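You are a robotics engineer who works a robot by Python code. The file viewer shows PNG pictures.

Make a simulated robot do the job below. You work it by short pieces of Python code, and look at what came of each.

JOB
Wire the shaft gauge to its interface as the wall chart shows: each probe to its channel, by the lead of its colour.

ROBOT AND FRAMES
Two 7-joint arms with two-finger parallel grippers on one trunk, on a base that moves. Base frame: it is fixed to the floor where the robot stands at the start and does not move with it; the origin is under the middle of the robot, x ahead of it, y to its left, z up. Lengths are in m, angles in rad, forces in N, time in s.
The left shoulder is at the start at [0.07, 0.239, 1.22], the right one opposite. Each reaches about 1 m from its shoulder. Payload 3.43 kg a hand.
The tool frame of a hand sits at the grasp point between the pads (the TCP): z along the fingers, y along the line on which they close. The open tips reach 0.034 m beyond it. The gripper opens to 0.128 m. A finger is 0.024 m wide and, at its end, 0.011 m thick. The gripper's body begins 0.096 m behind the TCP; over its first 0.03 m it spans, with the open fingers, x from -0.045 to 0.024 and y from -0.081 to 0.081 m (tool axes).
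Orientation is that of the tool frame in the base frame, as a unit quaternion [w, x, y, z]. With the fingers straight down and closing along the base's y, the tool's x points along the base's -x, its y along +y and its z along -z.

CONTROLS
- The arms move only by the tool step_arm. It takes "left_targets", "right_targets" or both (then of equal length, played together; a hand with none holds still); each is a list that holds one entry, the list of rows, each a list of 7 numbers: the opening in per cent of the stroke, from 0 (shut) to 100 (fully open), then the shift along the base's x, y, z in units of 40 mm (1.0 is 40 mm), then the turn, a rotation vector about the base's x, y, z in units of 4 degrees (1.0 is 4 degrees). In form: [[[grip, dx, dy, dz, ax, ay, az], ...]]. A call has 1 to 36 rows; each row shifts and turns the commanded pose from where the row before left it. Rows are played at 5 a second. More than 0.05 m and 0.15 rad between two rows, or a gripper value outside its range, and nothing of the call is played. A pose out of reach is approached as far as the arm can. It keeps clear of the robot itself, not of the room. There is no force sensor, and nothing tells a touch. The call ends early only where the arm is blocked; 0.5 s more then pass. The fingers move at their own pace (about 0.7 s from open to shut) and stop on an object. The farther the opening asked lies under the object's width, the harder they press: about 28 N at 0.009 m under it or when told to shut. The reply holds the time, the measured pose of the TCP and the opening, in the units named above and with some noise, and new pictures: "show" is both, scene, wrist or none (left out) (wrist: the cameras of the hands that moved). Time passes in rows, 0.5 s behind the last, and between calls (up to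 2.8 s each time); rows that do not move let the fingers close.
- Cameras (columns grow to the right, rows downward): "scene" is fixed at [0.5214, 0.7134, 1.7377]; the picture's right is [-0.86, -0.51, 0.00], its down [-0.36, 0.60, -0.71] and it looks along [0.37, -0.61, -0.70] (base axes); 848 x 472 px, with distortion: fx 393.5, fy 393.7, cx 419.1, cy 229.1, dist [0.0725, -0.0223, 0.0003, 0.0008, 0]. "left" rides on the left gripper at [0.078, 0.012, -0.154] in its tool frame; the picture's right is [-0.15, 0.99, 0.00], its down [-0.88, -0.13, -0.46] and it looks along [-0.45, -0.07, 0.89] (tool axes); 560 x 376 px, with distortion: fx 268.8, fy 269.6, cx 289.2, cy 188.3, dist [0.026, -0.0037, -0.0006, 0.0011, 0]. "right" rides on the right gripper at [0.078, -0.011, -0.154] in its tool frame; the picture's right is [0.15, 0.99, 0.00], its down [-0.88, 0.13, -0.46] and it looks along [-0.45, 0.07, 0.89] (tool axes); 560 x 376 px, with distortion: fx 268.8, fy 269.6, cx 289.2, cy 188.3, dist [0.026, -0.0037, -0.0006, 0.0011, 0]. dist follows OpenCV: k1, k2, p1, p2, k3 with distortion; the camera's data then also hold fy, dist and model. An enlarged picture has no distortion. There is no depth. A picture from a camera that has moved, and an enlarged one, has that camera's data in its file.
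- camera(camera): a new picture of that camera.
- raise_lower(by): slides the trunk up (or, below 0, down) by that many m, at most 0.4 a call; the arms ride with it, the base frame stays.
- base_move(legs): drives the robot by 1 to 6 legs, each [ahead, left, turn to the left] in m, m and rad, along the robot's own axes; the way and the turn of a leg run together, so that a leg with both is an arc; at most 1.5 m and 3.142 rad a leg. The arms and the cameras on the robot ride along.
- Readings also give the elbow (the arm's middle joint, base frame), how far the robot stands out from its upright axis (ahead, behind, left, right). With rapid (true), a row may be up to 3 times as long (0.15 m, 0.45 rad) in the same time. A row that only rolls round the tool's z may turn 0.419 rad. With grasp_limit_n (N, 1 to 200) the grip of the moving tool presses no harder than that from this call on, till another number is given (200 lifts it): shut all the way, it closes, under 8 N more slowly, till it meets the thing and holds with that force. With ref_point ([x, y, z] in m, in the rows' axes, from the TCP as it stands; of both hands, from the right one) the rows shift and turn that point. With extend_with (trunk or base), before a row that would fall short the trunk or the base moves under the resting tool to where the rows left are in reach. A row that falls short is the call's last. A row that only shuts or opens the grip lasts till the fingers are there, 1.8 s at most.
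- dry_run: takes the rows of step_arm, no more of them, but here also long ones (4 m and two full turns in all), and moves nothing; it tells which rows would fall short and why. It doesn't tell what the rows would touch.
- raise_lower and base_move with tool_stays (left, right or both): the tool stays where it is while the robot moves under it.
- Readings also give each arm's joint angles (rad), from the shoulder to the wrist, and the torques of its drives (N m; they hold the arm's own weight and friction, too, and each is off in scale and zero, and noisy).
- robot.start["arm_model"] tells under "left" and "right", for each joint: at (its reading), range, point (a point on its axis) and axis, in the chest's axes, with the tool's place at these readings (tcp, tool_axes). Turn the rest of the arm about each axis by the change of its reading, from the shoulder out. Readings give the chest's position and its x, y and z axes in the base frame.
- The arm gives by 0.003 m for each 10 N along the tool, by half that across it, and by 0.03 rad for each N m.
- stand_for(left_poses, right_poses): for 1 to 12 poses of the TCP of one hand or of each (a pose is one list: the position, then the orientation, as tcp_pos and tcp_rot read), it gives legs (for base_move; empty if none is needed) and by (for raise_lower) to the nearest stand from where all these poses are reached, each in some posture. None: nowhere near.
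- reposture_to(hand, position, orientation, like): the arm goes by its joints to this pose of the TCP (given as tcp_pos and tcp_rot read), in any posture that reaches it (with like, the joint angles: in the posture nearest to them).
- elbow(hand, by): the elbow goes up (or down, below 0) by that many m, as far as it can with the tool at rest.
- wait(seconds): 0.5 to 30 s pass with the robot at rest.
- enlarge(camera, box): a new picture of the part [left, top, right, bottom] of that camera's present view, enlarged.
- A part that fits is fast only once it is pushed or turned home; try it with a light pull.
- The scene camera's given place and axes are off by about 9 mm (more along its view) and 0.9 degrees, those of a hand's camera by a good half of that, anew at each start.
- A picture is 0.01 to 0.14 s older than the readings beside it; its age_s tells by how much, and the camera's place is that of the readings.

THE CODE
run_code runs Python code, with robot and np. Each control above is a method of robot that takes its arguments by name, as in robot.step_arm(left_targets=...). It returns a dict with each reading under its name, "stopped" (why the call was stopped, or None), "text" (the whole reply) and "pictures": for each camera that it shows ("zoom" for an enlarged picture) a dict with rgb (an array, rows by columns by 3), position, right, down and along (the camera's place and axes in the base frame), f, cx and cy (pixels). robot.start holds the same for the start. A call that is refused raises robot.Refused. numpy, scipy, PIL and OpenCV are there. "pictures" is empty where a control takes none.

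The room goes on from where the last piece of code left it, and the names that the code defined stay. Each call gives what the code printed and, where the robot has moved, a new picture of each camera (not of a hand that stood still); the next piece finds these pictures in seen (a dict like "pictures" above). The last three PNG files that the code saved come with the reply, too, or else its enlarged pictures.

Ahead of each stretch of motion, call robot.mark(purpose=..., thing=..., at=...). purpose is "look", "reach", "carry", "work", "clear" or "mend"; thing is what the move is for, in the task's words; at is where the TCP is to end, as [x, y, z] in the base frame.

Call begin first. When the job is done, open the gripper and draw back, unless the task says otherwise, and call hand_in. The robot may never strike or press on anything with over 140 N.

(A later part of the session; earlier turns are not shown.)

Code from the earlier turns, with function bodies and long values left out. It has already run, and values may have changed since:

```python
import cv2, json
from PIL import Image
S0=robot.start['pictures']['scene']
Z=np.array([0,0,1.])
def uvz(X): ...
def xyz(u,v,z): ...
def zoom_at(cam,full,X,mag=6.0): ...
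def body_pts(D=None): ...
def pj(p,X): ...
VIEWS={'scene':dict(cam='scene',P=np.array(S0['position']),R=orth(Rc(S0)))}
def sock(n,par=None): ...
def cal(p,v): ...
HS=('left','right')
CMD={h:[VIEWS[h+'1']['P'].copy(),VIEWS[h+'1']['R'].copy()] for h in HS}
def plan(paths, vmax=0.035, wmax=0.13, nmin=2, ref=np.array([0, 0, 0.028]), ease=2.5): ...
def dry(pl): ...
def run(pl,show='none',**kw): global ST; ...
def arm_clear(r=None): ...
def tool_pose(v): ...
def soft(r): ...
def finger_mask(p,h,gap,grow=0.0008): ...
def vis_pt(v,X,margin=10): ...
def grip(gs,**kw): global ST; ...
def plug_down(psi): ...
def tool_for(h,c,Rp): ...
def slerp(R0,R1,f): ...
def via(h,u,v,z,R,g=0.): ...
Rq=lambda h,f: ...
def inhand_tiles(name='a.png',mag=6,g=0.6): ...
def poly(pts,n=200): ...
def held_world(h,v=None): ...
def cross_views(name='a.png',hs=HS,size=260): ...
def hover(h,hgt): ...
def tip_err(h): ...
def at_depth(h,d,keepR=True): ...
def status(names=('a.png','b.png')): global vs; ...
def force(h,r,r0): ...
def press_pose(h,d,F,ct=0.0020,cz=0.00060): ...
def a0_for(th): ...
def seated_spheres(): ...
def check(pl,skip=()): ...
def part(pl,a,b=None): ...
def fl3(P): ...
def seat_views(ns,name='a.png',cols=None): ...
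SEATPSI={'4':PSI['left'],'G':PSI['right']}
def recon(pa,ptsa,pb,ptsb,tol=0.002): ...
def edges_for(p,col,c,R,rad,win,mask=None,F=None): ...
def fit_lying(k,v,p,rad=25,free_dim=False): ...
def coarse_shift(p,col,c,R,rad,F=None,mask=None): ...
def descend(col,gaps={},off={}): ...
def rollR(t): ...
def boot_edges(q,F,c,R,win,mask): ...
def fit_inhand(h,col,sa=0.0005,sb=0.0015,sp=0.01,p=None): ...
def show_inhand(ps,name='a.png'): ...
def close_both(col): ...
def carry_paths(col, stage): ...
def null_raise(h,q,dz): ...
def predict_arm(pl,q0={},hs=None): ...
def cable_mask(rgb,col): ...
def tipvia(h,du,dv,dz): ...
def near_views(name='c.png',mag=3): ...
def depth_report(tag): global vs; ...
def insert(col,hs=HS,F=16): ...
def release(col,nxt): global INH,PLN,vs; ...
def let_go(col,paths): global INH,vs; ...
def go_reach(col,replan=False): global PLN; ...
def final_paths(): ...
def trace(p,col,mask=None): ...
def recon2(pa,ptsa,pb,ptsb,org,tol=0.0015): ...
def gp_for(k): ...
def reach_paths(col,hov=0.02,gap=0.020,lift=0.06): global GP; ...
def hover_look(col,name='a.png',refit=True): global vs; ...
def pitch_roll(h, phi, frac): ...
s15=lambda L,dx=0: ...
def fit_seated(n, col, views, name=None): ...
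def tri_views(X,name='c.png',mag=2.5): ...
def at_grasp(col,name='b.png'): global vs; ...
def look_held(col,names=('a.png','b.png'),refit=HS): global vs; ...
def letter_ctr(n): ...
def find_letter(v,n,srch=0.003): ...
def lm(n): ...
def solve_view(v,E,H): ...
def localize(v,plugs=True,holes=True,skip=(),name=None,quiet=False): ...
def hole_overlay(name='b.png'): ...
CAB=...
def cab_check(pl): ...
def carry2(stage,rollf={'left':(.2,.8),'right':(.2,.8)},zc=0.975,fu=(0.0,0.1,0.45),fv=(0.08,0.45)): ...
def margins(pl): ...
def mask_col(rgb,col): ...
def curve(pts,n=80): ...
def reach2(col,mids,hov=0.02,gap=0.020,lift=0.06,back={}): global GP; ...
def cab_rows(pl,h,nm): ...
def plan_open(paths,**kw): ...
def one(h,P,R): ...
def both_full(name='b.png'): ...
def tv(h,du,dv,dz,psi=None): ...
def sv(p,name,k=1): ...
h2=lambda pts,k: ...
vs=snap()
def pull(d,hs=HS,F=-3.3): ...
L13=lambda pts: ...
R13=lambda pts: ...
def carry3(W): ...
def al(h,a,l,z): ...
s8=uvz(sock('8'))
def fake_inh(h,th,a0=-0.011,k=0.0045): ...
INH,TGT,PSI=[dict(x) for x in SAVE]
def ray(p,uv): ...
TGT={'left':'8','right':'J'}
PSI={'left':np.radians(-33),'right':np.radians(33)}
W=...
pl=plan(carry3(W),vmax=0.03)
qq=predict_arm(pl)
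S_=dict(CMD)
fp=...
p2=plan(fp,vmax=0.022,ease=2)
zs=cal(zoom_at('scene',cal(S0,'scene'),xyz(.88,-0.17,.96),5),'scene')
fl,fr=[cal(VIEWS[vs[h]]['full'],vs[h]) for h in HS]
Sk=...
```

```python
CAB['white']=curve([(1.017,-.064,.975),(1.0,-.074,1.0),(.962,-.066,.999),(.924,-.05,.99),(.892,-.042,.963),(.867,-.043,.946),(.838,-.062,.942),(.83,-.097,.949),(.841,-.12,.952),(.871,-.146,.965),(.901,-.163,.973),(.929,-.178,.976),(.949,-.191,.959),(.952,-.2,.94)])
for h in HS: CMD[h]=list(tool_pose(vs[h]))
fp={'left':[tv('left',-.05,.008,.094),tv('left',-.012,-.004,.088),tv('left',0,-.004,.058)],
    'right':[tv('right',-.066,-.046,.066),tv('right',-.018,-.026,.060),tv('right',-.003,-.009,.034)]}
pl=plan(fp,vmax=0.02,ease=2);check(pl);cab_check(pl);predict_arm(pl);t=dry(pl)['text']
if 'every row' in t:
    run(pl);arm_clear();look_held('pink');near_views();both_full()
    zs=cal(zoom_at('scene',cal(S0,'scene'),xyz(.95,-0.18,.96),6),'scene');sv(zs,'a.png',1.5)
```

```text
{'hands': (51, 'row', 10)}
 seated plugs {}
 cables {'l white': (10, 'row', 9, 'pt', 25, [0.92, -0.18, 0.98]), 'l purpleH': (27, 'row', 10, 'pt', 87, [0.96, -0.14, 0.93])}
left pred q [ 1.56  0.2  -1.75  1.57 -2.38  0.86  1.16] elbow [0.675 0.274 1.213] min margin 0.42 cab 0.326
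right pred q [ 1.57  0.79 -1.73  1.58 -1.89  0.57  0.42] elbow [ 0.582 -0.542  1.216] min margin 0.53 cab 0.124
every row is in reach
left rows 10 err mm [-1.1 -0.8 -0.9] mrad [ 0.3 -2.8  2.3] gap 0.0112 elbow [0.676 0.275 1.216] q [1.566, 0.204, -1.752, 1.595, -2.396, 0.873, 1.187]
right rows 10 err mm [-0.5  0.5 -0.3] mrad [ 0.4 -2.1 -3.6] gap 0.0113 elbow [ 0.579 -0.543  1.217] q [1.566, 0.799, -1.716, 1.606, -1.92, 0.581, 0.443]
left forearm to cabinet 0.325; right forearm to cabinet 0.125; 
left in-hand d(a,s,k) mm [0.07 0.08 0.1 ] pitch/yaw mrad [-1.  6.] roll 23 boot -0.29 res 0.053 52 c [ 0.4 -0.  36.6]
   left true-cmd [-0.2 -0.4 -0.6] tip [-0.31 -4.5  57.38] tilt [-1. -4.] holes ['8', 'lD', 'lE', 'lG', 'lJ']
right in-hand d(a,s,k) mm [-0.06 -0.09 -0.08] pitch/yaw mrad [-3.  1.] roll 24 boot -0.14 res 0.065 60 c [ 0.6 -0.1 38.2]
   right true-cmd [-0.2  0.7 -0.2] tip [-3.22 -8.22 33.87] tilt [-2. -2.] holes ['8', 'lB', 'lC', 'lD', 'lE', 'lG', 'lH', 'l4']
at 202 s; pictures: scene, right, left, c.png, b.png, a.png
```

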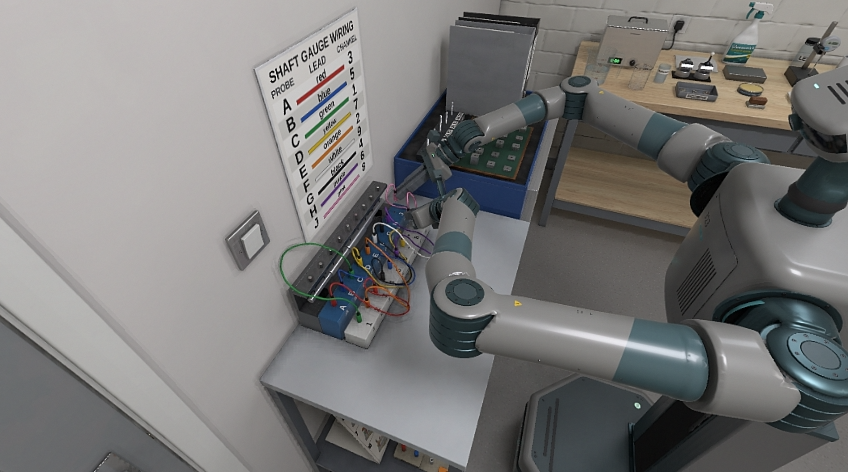

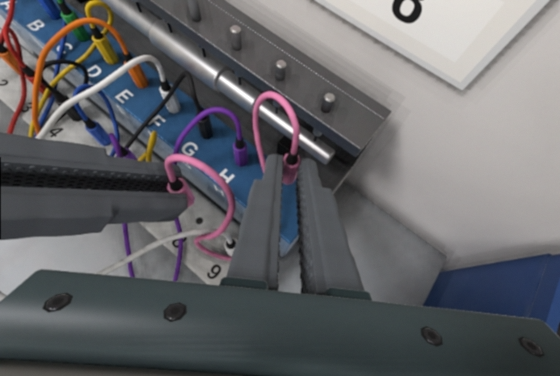

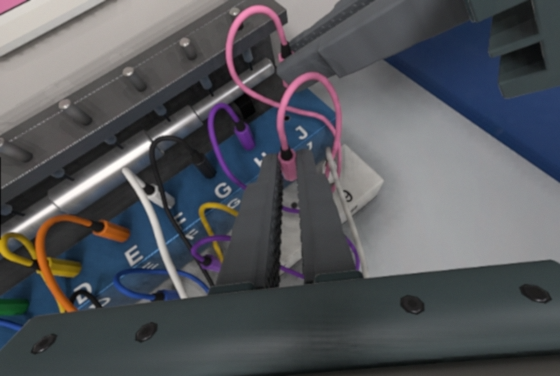

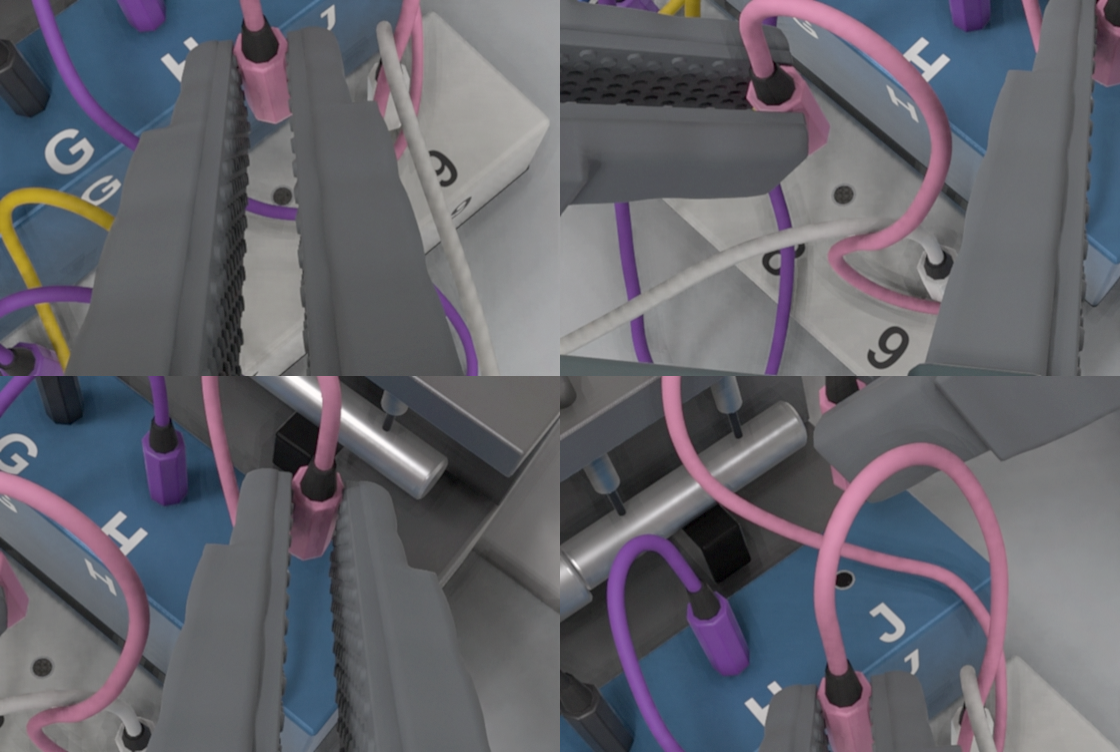

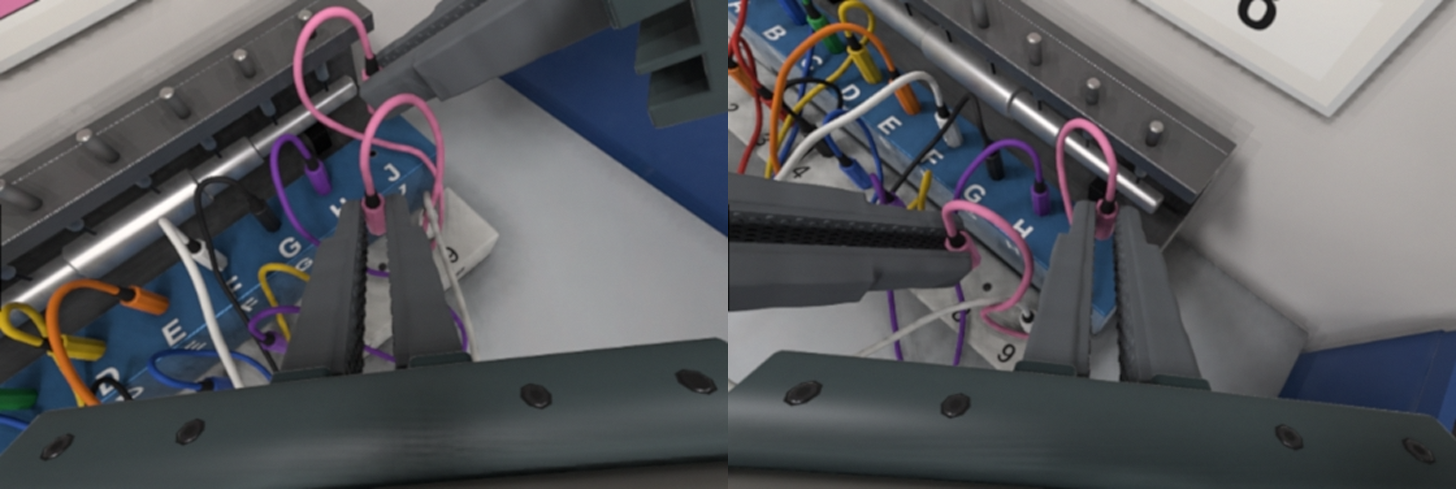

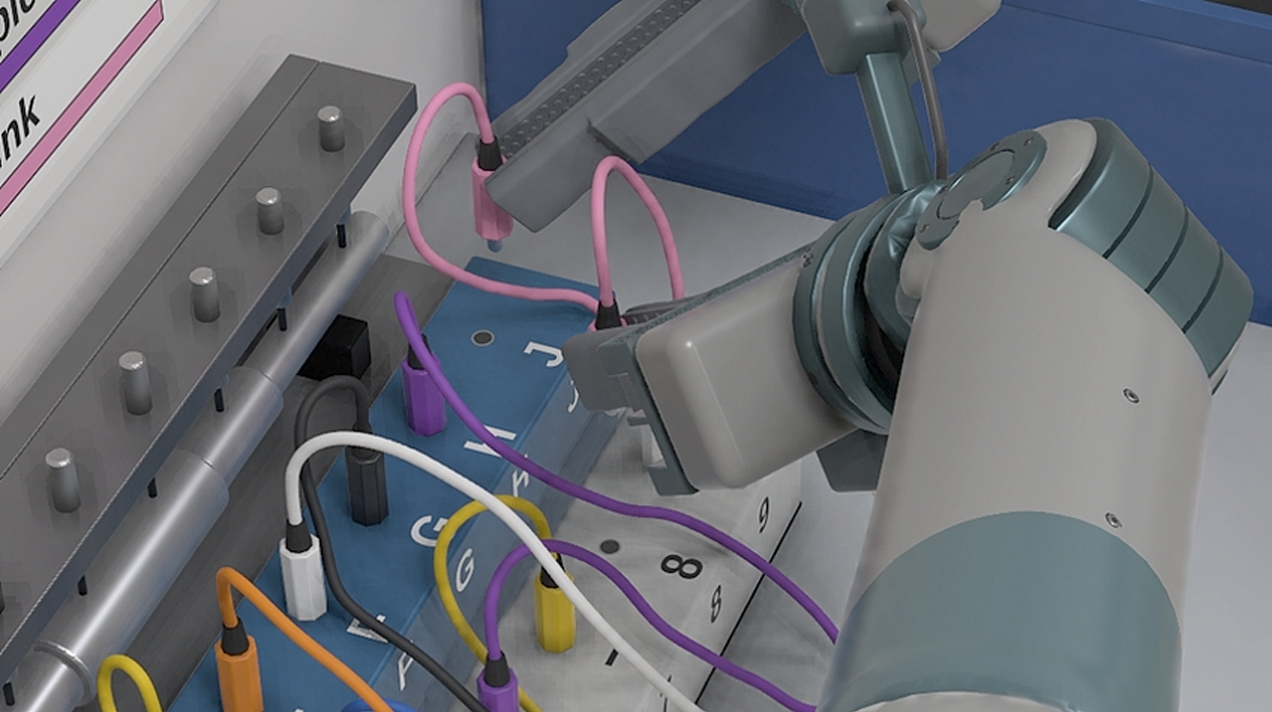

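```python
fl,fr=[cal(VIEWS[vs[h]]['full'],vs[h]) for h in HS]
X=sock('J')+Z*0.008
zl=cal(zoom_at('left',fl,X,3),vs['left']);zr=cal(zoom_at('right',fr,X,3),vs['right'])
Sk=h2([(488,135),(480,100),(460,89),(432,108),(412,160),(408,205),(420,248),(450,272),(490,287),(540,294),(580,297),(598,305)],1.5)
Lk=[(p[0]-560,p[1]-376) for p in [(672,385),(678,430),(700,475),(735,503),(775,525),(815,541),(850,552),(890,562),(930,572),(962,592),(985,620)]]
print('L-S rel J');recon2(zl,Lk,zs,Sk,sock('J'),tol=.002)
Rk=[(p[0],p[1]-376) for p in [(208,378),(213,430),(222,475),(233,520)]]
print('R-L');recon2(zr,Rk,zl,Lk,sock('J'),tol=.002)
print('R-S');recon2(zr,Rk,zs,Sk,sock('J'),tol=.002)
print(uvz(fl['position']).round(3),uvz(zs['position']).round(3),uvz(fr['position']).round(3))
sv(zl,'a.png',2);sv(zr,'b.png',2)
```

```text
L-S rel J
   (112, 9) [[8.0, 30.0, 90.0]]
   (118, 54) [[8.0, 33.0, 79.0]]
   (140, 99) [[6.0, 32.0, 66.0]]
   (175, 127) [[3.0, 27.0, 54.0]]
   (215, 149) [[-2.0, 19.0, 44.0]]
   (255, 165) [[-7.0, 11.0, 34.0]]
   (290, 176) [[-12.0, 3.0, 27.0]]
   (330, 186) [[-19.0, -6.0, 20.0]]
   (370, 196) [[-26.0, -16.0, 15.0]]
   (402, 216) []
   (425, 244) []
R-L
   (208, 2) [[5.0, 33.0, 67.0]]
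   (213, 54) [[0.0, 27.0, 55.0]]
   (222, 99) [[-4.0, 20.0, 45.0]]
   (233, 144) [[-9.0, 12.0, 36.0]]
R-S
   (208, 2) [[6.0, 33.0, 66.0]]
   (213, 54) [[1.0, 27.0, 53.0]]
   (222, 99) [[-4.0, 20.0, 44.0]]
   (233, 144) [[-9.0, 12.0, 35.0]]
[ 0.868 -0.117  1.15 ] [0.618 0.627 1.738] [ 0.929 -0.25   1.165]
at 202 s; pictures: a.png, b.png
```

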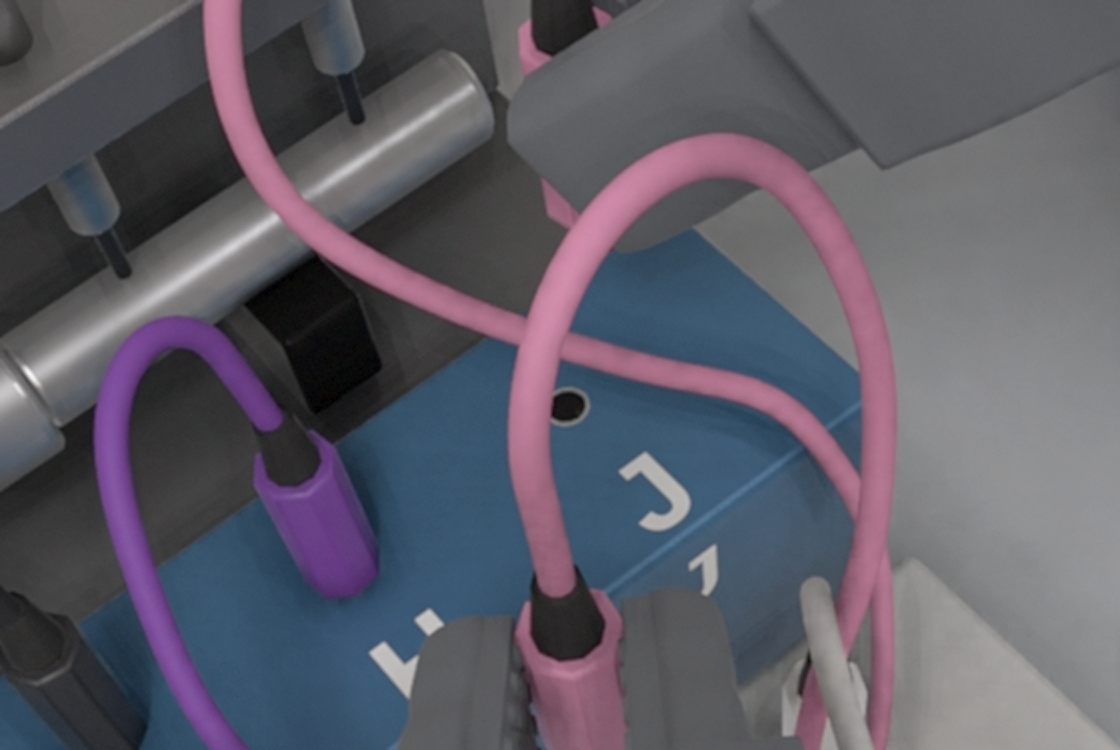

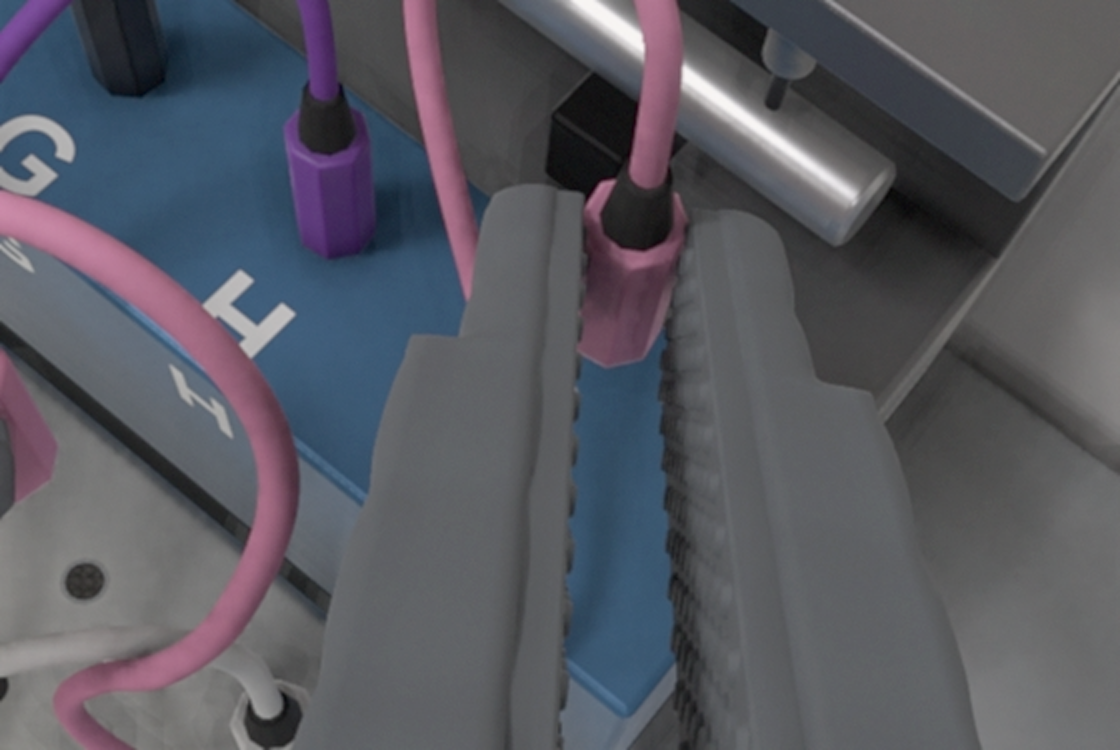

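```python
for h in HS: CMD[h]=list(tool_pose(vs[h]))
pl=plan({'left':[tv('left',.001,-.004,.02),tv('left',0,0,.005)],'right':[tv('right',.001,-.003,.014),tv('right',0,0,.005)]},vmax=0.012,ease=2);check(pl)
R_hover=run(pl);look_held('pink');near_views();hole_overlay()
zs=cal(zoom_at('scene',cal(S0,'scene'),xyz(.95,-0.18,.94),6),'scene');sv(zs,'a.png',1.5)
```

```text
{'hands': (50, 'row', 0)}
 seated plugs {'l7': (16, 7, 5)}
left rows 7 err mm [ 0.3 -1.   1.4] mrad [-3.  -2.   3.3] gap 0.0112 elbow [0.674 0.277 1.181] q [1.492, 0.201, -1.782, 1.567, -2.489, 0.838, 1.222]
right rows 7 err mm [-0.4 -0.9  1.1] mrad [ 0.3 -4.9 -0.4] gap 0.0113 elbow [ 0.584 -0.541  1.205] q [1.536, 0.777, -1.74, 1.588, -1.983, 0.536, 0.492]
left in-hand d(a,s,k) mm [ 0.03 -0.14 -0.1 ] pitch/yaw mrad [-0. -8.] roll 25 boot -0.27 res 0.095 57 c [ 0.5 -0.2 36.7]
   left true-cmd [ 0.  -1.6  0.7] tip [ 0.34 -1.47  5.77] tilt [4. 3.] holes ['lD', 'lE', 'lG', 'lH', 'lJ', 'l9']
right in-hand d(a,s,k) mm [ 0.03 -0.04 -0.04] pitch/yaw mrad [ 0. -3.] roll 22 boot -0.14 res 0.062 62 c [ 0.6 -0.2 38.2]
   right true-cmd [-0.4 -0.1  1.2] tip [-0.26  0.04  6.25] tilt [2. 4.] holes ['lE', 'lF', 'lG', 'lH', 'l5']
at 204 s; pictures: scene, right, left, c.png, b.png, a.png
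```

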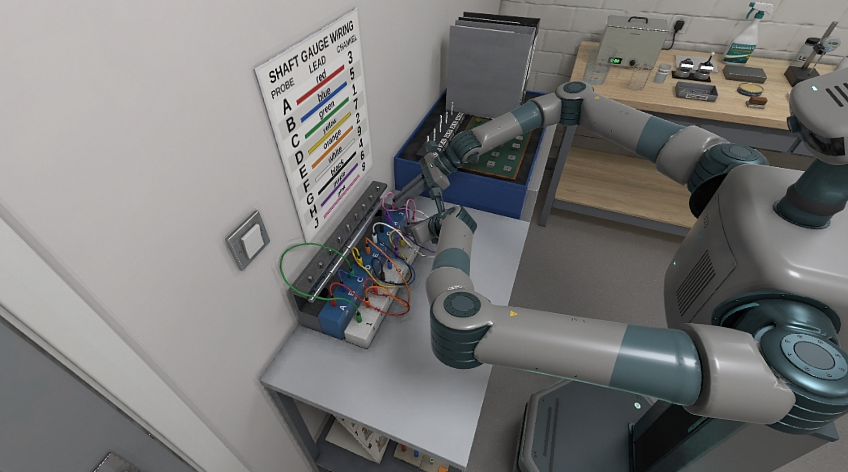

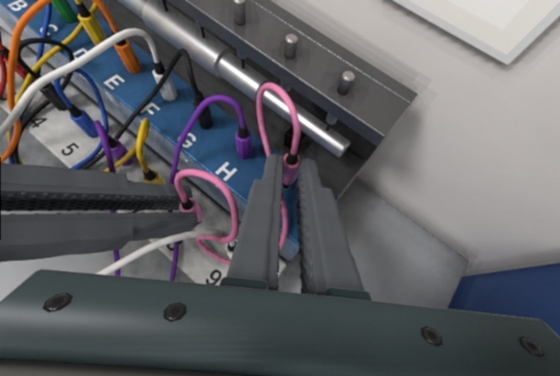

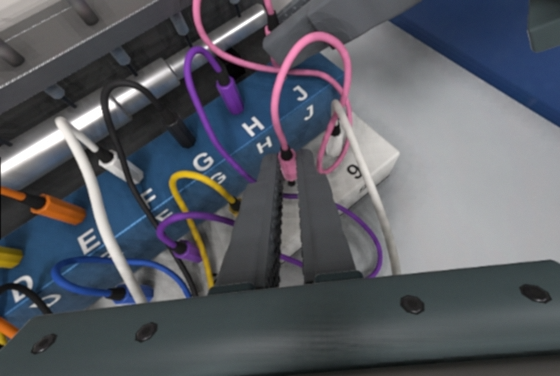

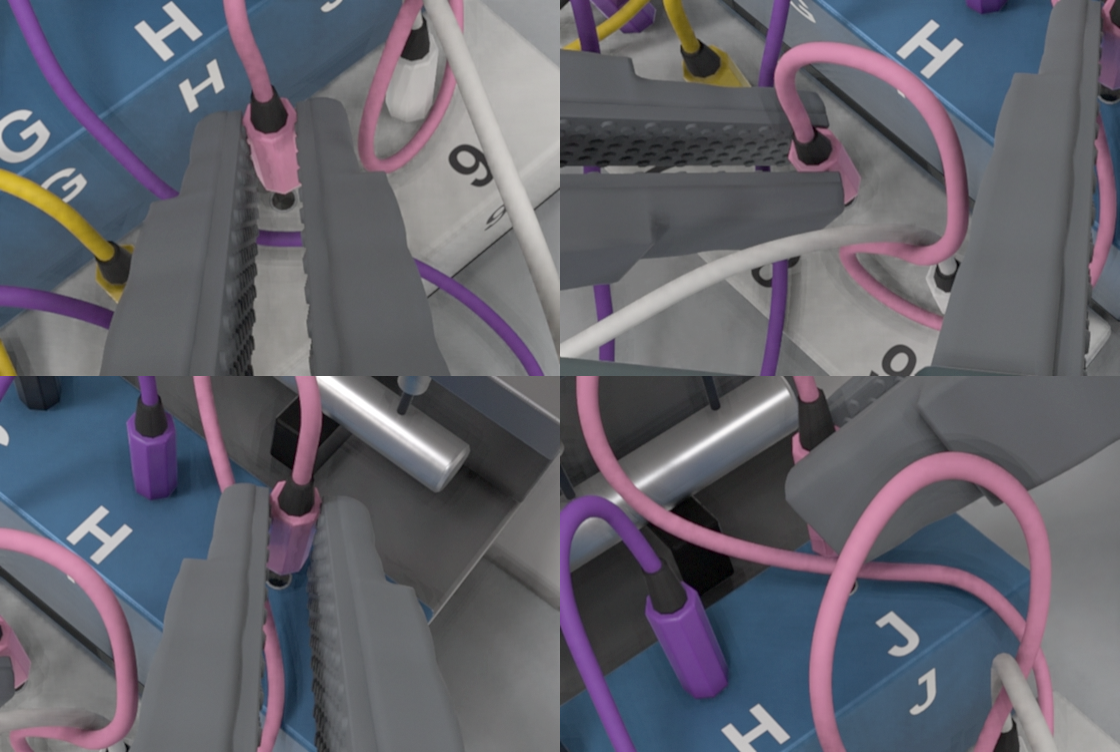

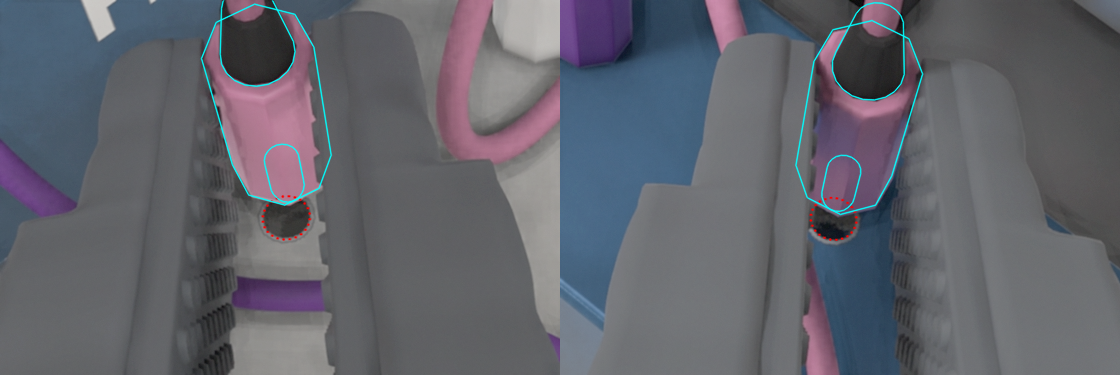

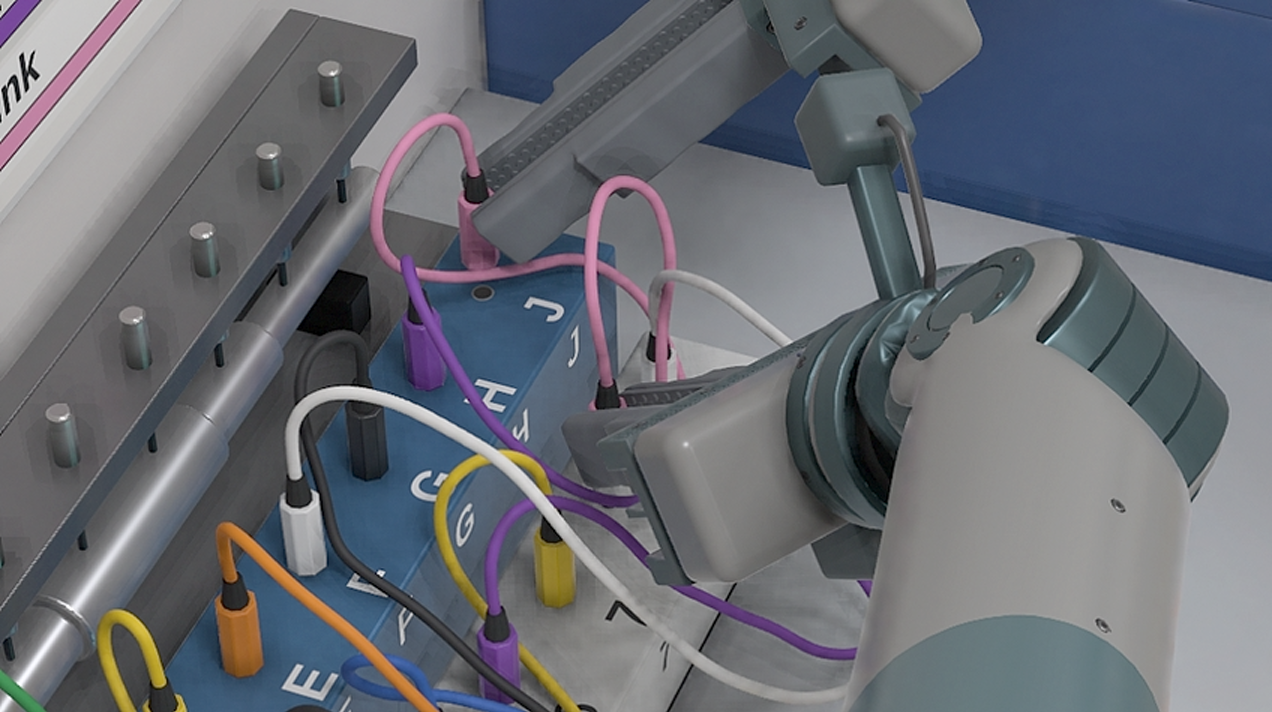

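```python
fl,fr=[cal(VIEWS[vs[h]]['full'],vs[h]) for h in HS]
X=sock('J')+Z*0.008
zl=cal(zoom_at('left',fl,X,3),vs['left']);zr=cal(zoom_at('right',fr,X,3),vs['right'])
Sk=h2([(472,165),(462,130),(440,120),(405,142),(382,185),(378,225),(390,260),(420,275),(460,277),(500,273),(540,264),(575,260),(610,272),(640,298)],1.5)
Lk=[(p[0]-560,p[1]-376) for p in [(586,385),(590,425),(608,468),(640,503),(680,528),(725,546),(770,558),(810,564),(830,566),(870,571),(900,571),(940,575),(975,586),(1005,610)]]
print('L-S rel J');recon2(zl,Lk,zs,Sk,sock('J'),tol=.002)
Rk=[(p[0],p[1]-376) for p in [(203,380),(208,420),(218,460),(226,485),(266,610),(271,640),(275,670),(275,700),(270,735)]]
print('R-L');recon2(zr,Rk,zl,Lk,sock('J'),tol=.002)
print('R-S');recon2(zr,Rk,zs,Sk,sock('J'),tol=.002)
z6=cal(zoom_at('left',fl,X,6),vs['left']);sv(z6,'a.png',2);sv(zr,'b.png',2)
```

```text
L-S rel J
   (26, 9) [[15.0, 40.0, 68.0]]
   (30, 49) [[15.0, 43.0, 62.0]]
   (48, 92) [[14.0, 43.0, 53.0]]
   (80, 127) [[13.0, 40.0, 43.0]]
   (120, 152) [[10.0, 35.0, 35.0]]
   (165, 170) [[5.0, 27.0, 28.0]]
   (210, 182) [[-2.0, 20.0, 24.0]]
   (250, 188) [[-5.0, 11.0, 18.0]]
   (270, 190) [[-6.0, 7.0, 15.0]]
   (310, 195) [[-16.0, 1.0, 17.0]]
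   (340, 195) [[-16.0, -8.0, 11.0]]
   (380, 199) [[-23.0, -15.0, 10.0]]
   (415, 210) [[-29.0, -22.0, 5.0]]
   (445, 234) [[-37.0, -25.0, 0.0]]
R-L
   (203, 4) [[13.0, 39.0, 41.0]]
   (208, 44) [[8.0, 34.0, 34.0]]
   (218, 84) [[4.0, 27.0, 27.0]]
   (226, 109) [[2.0, 22.0, 24.0]]
   (266, 234) [[-14.0, -6.0, 11.0]]
   (271, 264) [[-20.0, -12.0, 10.0]]
   (275, 294) [[-25.0, -17.0, 8.0]]
   (275, 324) [[-30.0, -22.0, 5.0]]
   (270, 359) []
R-S
   (203, 4) [[-10.0, 20.0, 79.0], [13.0, 39.0, 41.0]]
   (208, 44) [[9.0, 34.0, 34.0]]
   (218, 84) [[4.0, 27.0, 27.0]]
   (226, 109) [[1.0, 21.0, 24.0]]
   (266, 234) [[-14.0, -6.0, 11.0]]
   (271, 264) [[-20.0, -12.0, 10.0]]
   (275, 294) [[-25.0, -17.0, 8.0]]
   (275, 324) [[-30.0, -22.0, 5.0]]
   (270, 359) [[-37.0, -26.0, -1.0]]
at 204 s; pictures: a.png, b.png
```

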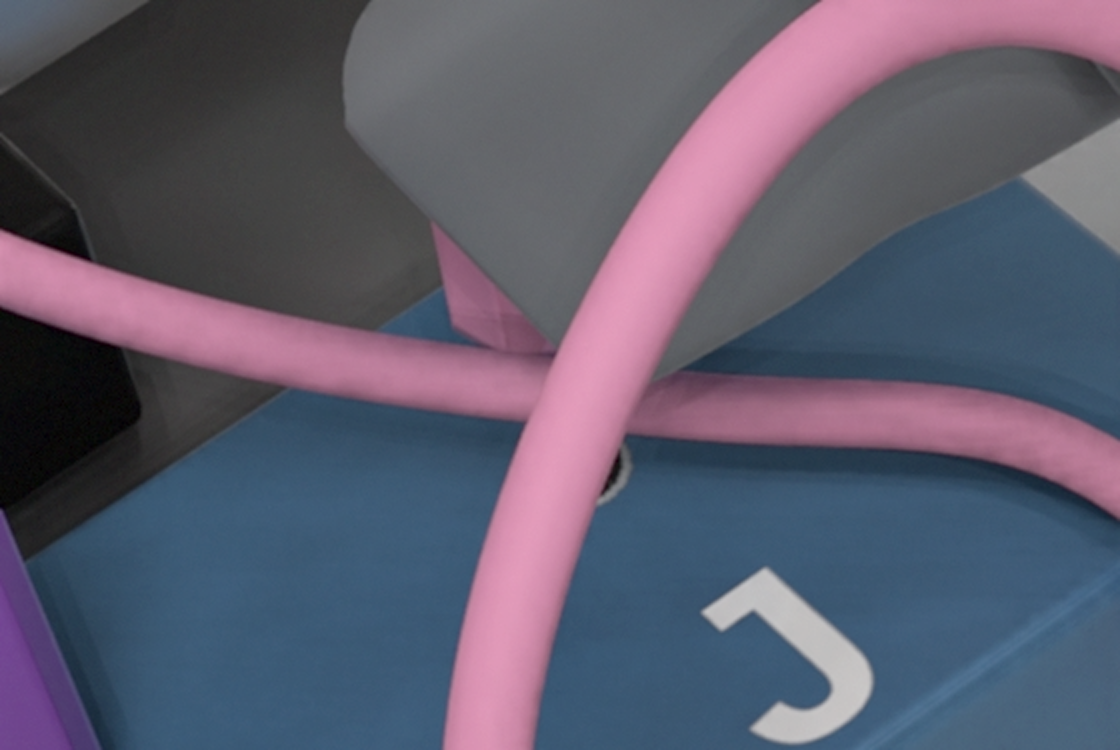

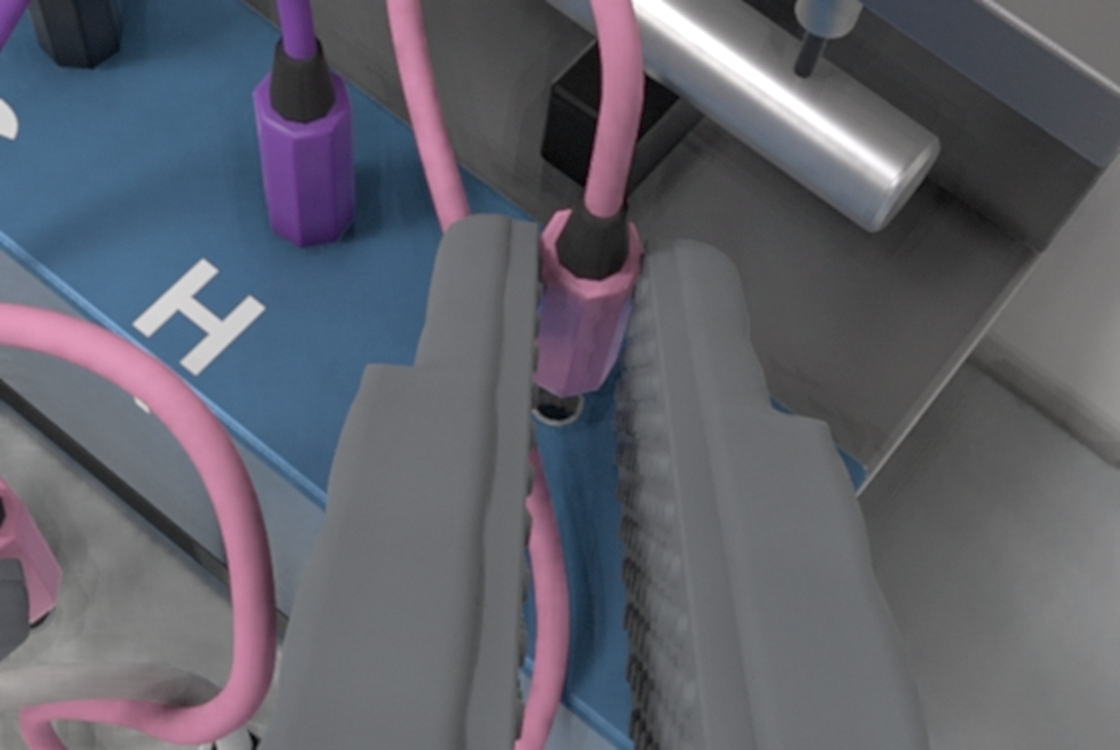

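```python
d=insert('pink',F=18)
SEATPSI.update({TGT[h]:PSI[h] for h in HS})
for n,c_ in (('8','pink'),('7','yellow'),('J','pink'),('H','purple')):
    try: x=fit_seated(n,c_,[vs['left'],vs['right'],'scene'])
    except Exception as e: print(n,e)
seat_views(list(TGT.values()));near_views()
```

```text
left rows 7 err mm [-0.9  1.3  9.6] mrad [ -2.9 -24.6  -6.3] gap 0.0112 elbow [0.673 0.273 1.17 ] q [1.468, 0.194, -1.787, 1.527, -2.478, 0.81, 1.189]
right rows 7 err mm [-1.6 -1.  10.6] mrad [ 16.3 -25.2   2.9] gap 0.0114 elbow [ 0.589 -0.532  1.194] q [1.51, 0.759, -1.744, 1.552, -1.97, 0.525, 0.463]
pressed left give [-1.2  1.  10.8] tip [-0.14  0.5  -9.36] tilt [-6. 13.] nH 4 Fz 15.9
pressed right give [-1.6 -0.9 10.6] tip [-0.52 -0.16 -9.39] tilt [-6. -7.] nH 5 Fz 13.8
8 pink gap under body -0.66 +- 0.14 mm off [ 0.3 -0. ] tilt deg [0.5 0.8] res 0.11 [('left82', 31), ('right82', 67)]
7 yellow gap under body -0.55 +- 0.19 mm off [ 0.24 -0.06] tilt deg [0.5 0.4] res 0.1 [('right82', 56), ('scene', 23)]
J pink gap under body -0.34 +- 0.13 mm off [-0.03  0.  ] tilt deg [-0.8  0. ] res 0.12 [('left82', 35), ('right82', 34), ('scene', 19)]
H purple gap under body -0.07 +- 0.08 mm off [-0.03  0.3 ] tilt deg [-1.  -0.6] res 0.08 [('left82', 140), ('right82', 112), ('scene', 24)]
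at 206 s; pictures: scene, right, left, a.png, c.png
```

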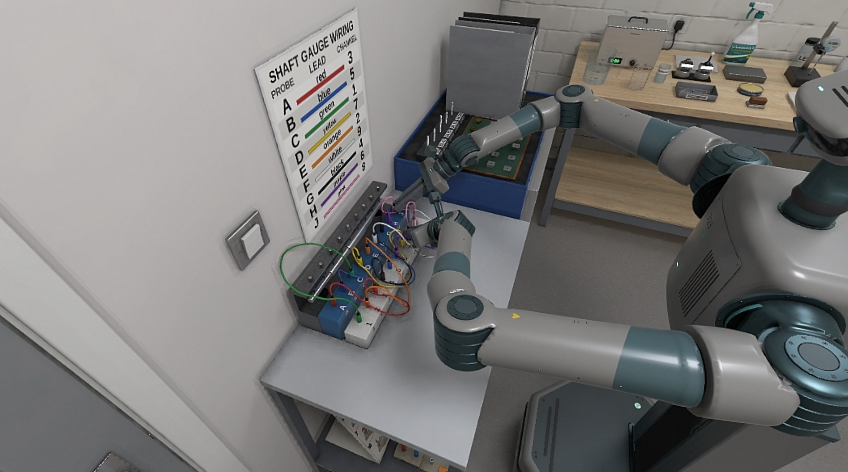

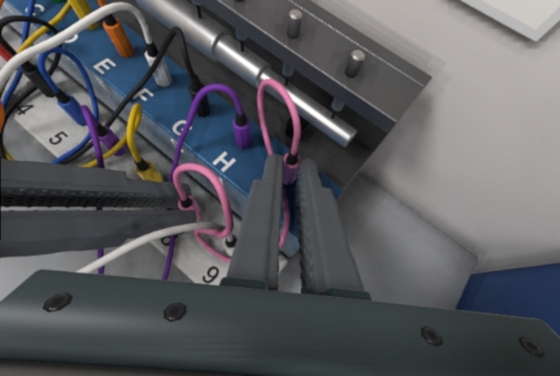

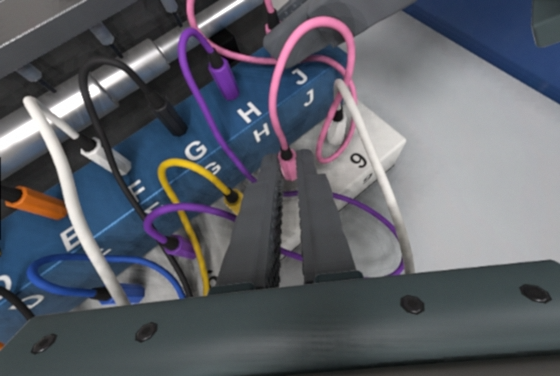

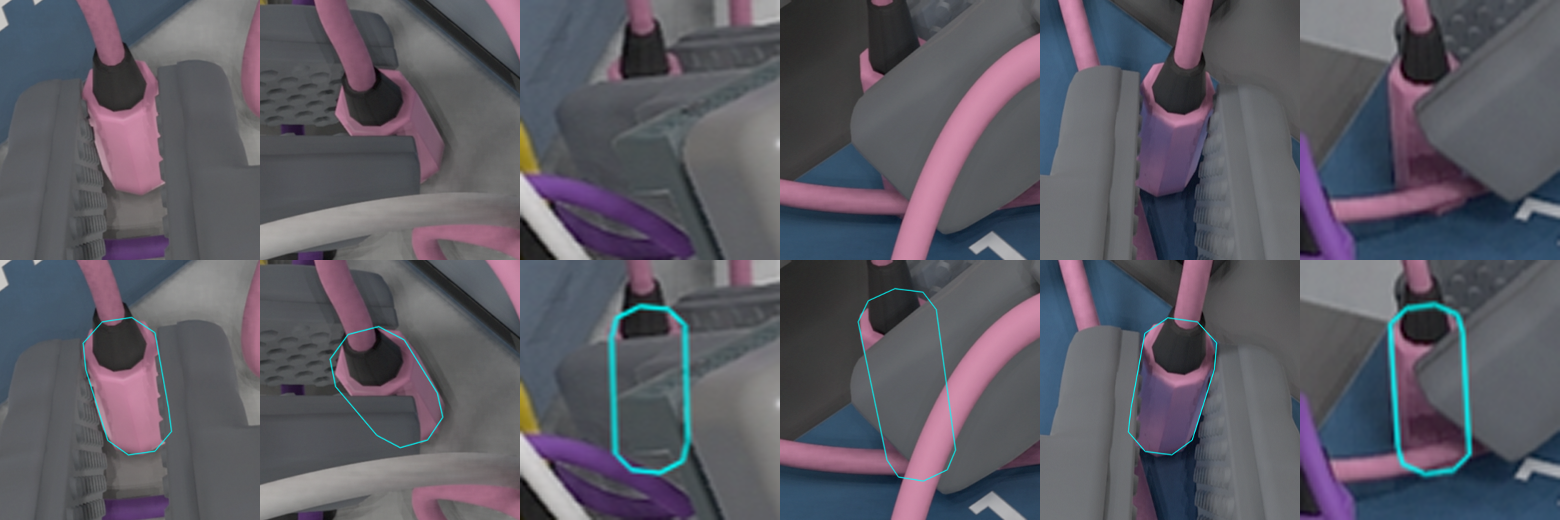

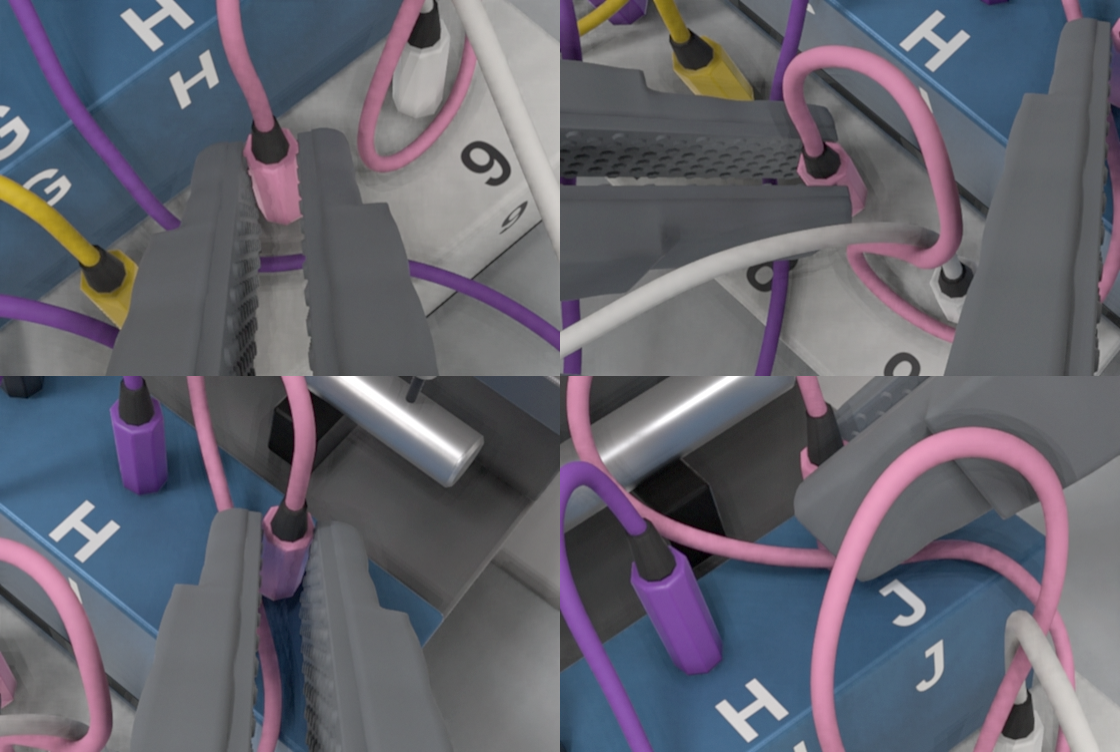

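```python
pull(d)
for n,c_ in (('8','pink'),('7','yellow'),('J','pink'),('H','purple'),('E','orange')):
    for vv in ([vs['left'],vs['right'],'scene'],[vs['left'],vs['right']],[vs['right'],'scene'],['scene']):
        try: x=fit_seated(n,c_,vv)
        except Exception as e: print(n,vv,e)
ims=[]
for n in('J','H'):
    c=sock(n)+Z*0.018;p=cal(zoom_at('scene',cal(S0,'scene'),c,6),'scene');im=(255*(p['rgb']/255.)**0.7).astype(np.uint8);u=pj(p,c)[0]
    big=cv2.resize(cv2.getRectSubPix(im,(100,100),tuple(u)),(600,600),interpolation=cv2.INTER_CUBIC);R=plug_down(SEATPSI.get(n,0))
    for x in (pj(p,sock(n)+Z*0.0139+body_pts()@R.T)-u+49.5+.5)*6-.5: cv2.circle(big,tuple((x*16).astype(int)),24,(0,255,255),-1,cv2.LINE_AA,4)
    ims.append(big)
Image.fromarray(np.hstack(ims)).save('a.png')
```

```text
left rows 4 err mm [ 0.5  0.8 -2.7] mrad [ 8.9  9.  -5.8] gap 0.0112 elbow [0.671 0.272 1.169] q [1.466, 0.204, -1.777, 1.557, -2.501, 0.827, 1.204]
right rows 4 err mm [-0.3  0.2 -1.9] mrad [-4.1  2.8  3.3] gap 0.0114 elbow [ 0.585 -0.534  1.192] q [1.504, 0.773, -1.728, 1.581, -2.009, 0.532, 0.494]
pulled  left give [ 0.2  0.2 -1.6] tip [-0.31  0.6  -9.39] tilt [-4.  7.] nH 4 Fz -3.3
pulled  right give [-0.1  0.  -1.7] tip [-0.39 -0.07 -9.34] tilt [ 0. -0.] nH 5 Fz -3.5
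8 pink gap under body -0.58 +- 0.14 mm off [0.23 0.07] tilt deg [-0.   0.1] res 0.1 [('left83', 30), ('right83', 71)]
8 pink gap under body -0.58 +- 0.14 mm off [0.21 0.05] tilt deg [-0.1  0.2] res 0.11 [('left83', 30), ('right83', 71)]
8 pink gap under body -0.23 +- 0.60 mm off [ 0.14 -0.13] tilt deg [-0.3  0.3] res 0.09 [('right83', 70)]
8 not seen
7 yellow gap under body -0.70 +- 0.16 mm off [ 0.24 -0.1 ] tilt deg [0.1 0.3] res 0.08 [('left83', 10), ('right83', 58), ('scene', 23)]
7 yellow gap under body -0.43 +- 0.65 mm off [ 0.24 -0.06] tilt deg [0.7 0.2] res 0.08 [('right83', 60)]
7 yellow gap under body -0.53 +- 0.19 mm off [ 0.23 -0.06] tilt deg [0.4 0.3] res 0.09 [('right83', 57), ('scene', 25)]
7 yellow gap under body -0.18 +- 0.36 mm off [0.07 0.03] tilt deg [-0.8  0.4] res 0.11 [('scene', 24)]
J pink gap under body -0.42 +- 0.12 mm off [-0.01 -0.02] tilt deg [-0.6  0.1] res 0.13 [('left83', 34), ('right83', 34), ('scene', 20)]
J pink gap under body -0.60 +- 0.13 mm off [0.12 0.01] tilt deg [-0.5  0.2] res 0.08 [('left83', 36), ('right83', 34)]
J pink gap under body -0.09 +- 0.18 mm off [-0.11 -0.1 ] tilt deg [-0.2  0.2] res 0.12 [('right83', 34), ('scene', 19)]
J pink gap under body 0.13 +- 0.36 mm off [0.06 0.03] tilt deg [-0.1  0.4] res 0.12 [('scene', 18)]
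H purple gap under body -0.16 +- 0.07 mm off [-0.02  0.33] tilt deg [-0.9 -0.7] res 0.08 [('left83', 135), ('right83', 113), ('scene', 24)]
H purple gap under body -0.21 +- 0.08 mm off [0.01 0.33] tilt deg [-1.  -0.6] res 0.07 [('left83', 138), ('right83', 113)]
H purple gap under body -0.05 +- 0.13 mm off [-0.11  0.22] tilt deg [-0.8 -0.7] res 0.07 [('right83', 113), ('scene', 25)]
H purple gap under body -0.38 +- 0.34 mm off [-0.04 -0.02] tilt deg [-0.   0.2] res 0.14 [('scene', 25)]
E orange gap under body -0.21 +- 0.06 mm off [-0.07  0.22] tilt deg [ 0.2 -0.7] res 0.09 [('left83', 172), ('right83', 133), ('scene', 30)]
E orange gap under body -0.32 +- 0.08 mm off [0.01 0.34] tilt deg [ 0.3 -0.7] res 0.09 [('left83', 177), ('right83', 136)]
E orange gap under body -0.13 +- 0.09 mm off [-0.1   0.04] tilt deg [ 0.2 -0.7] res 0.06 [('right83', 138), ('scene', 30)]
E orange gap under body 0.08 +- 0.33 mm off [-0.06 -0.04] tilt deg [-1.4 -1.4] res 0.03 [('scene', 30)]
at 207 s; pictures: scene, a.png
```

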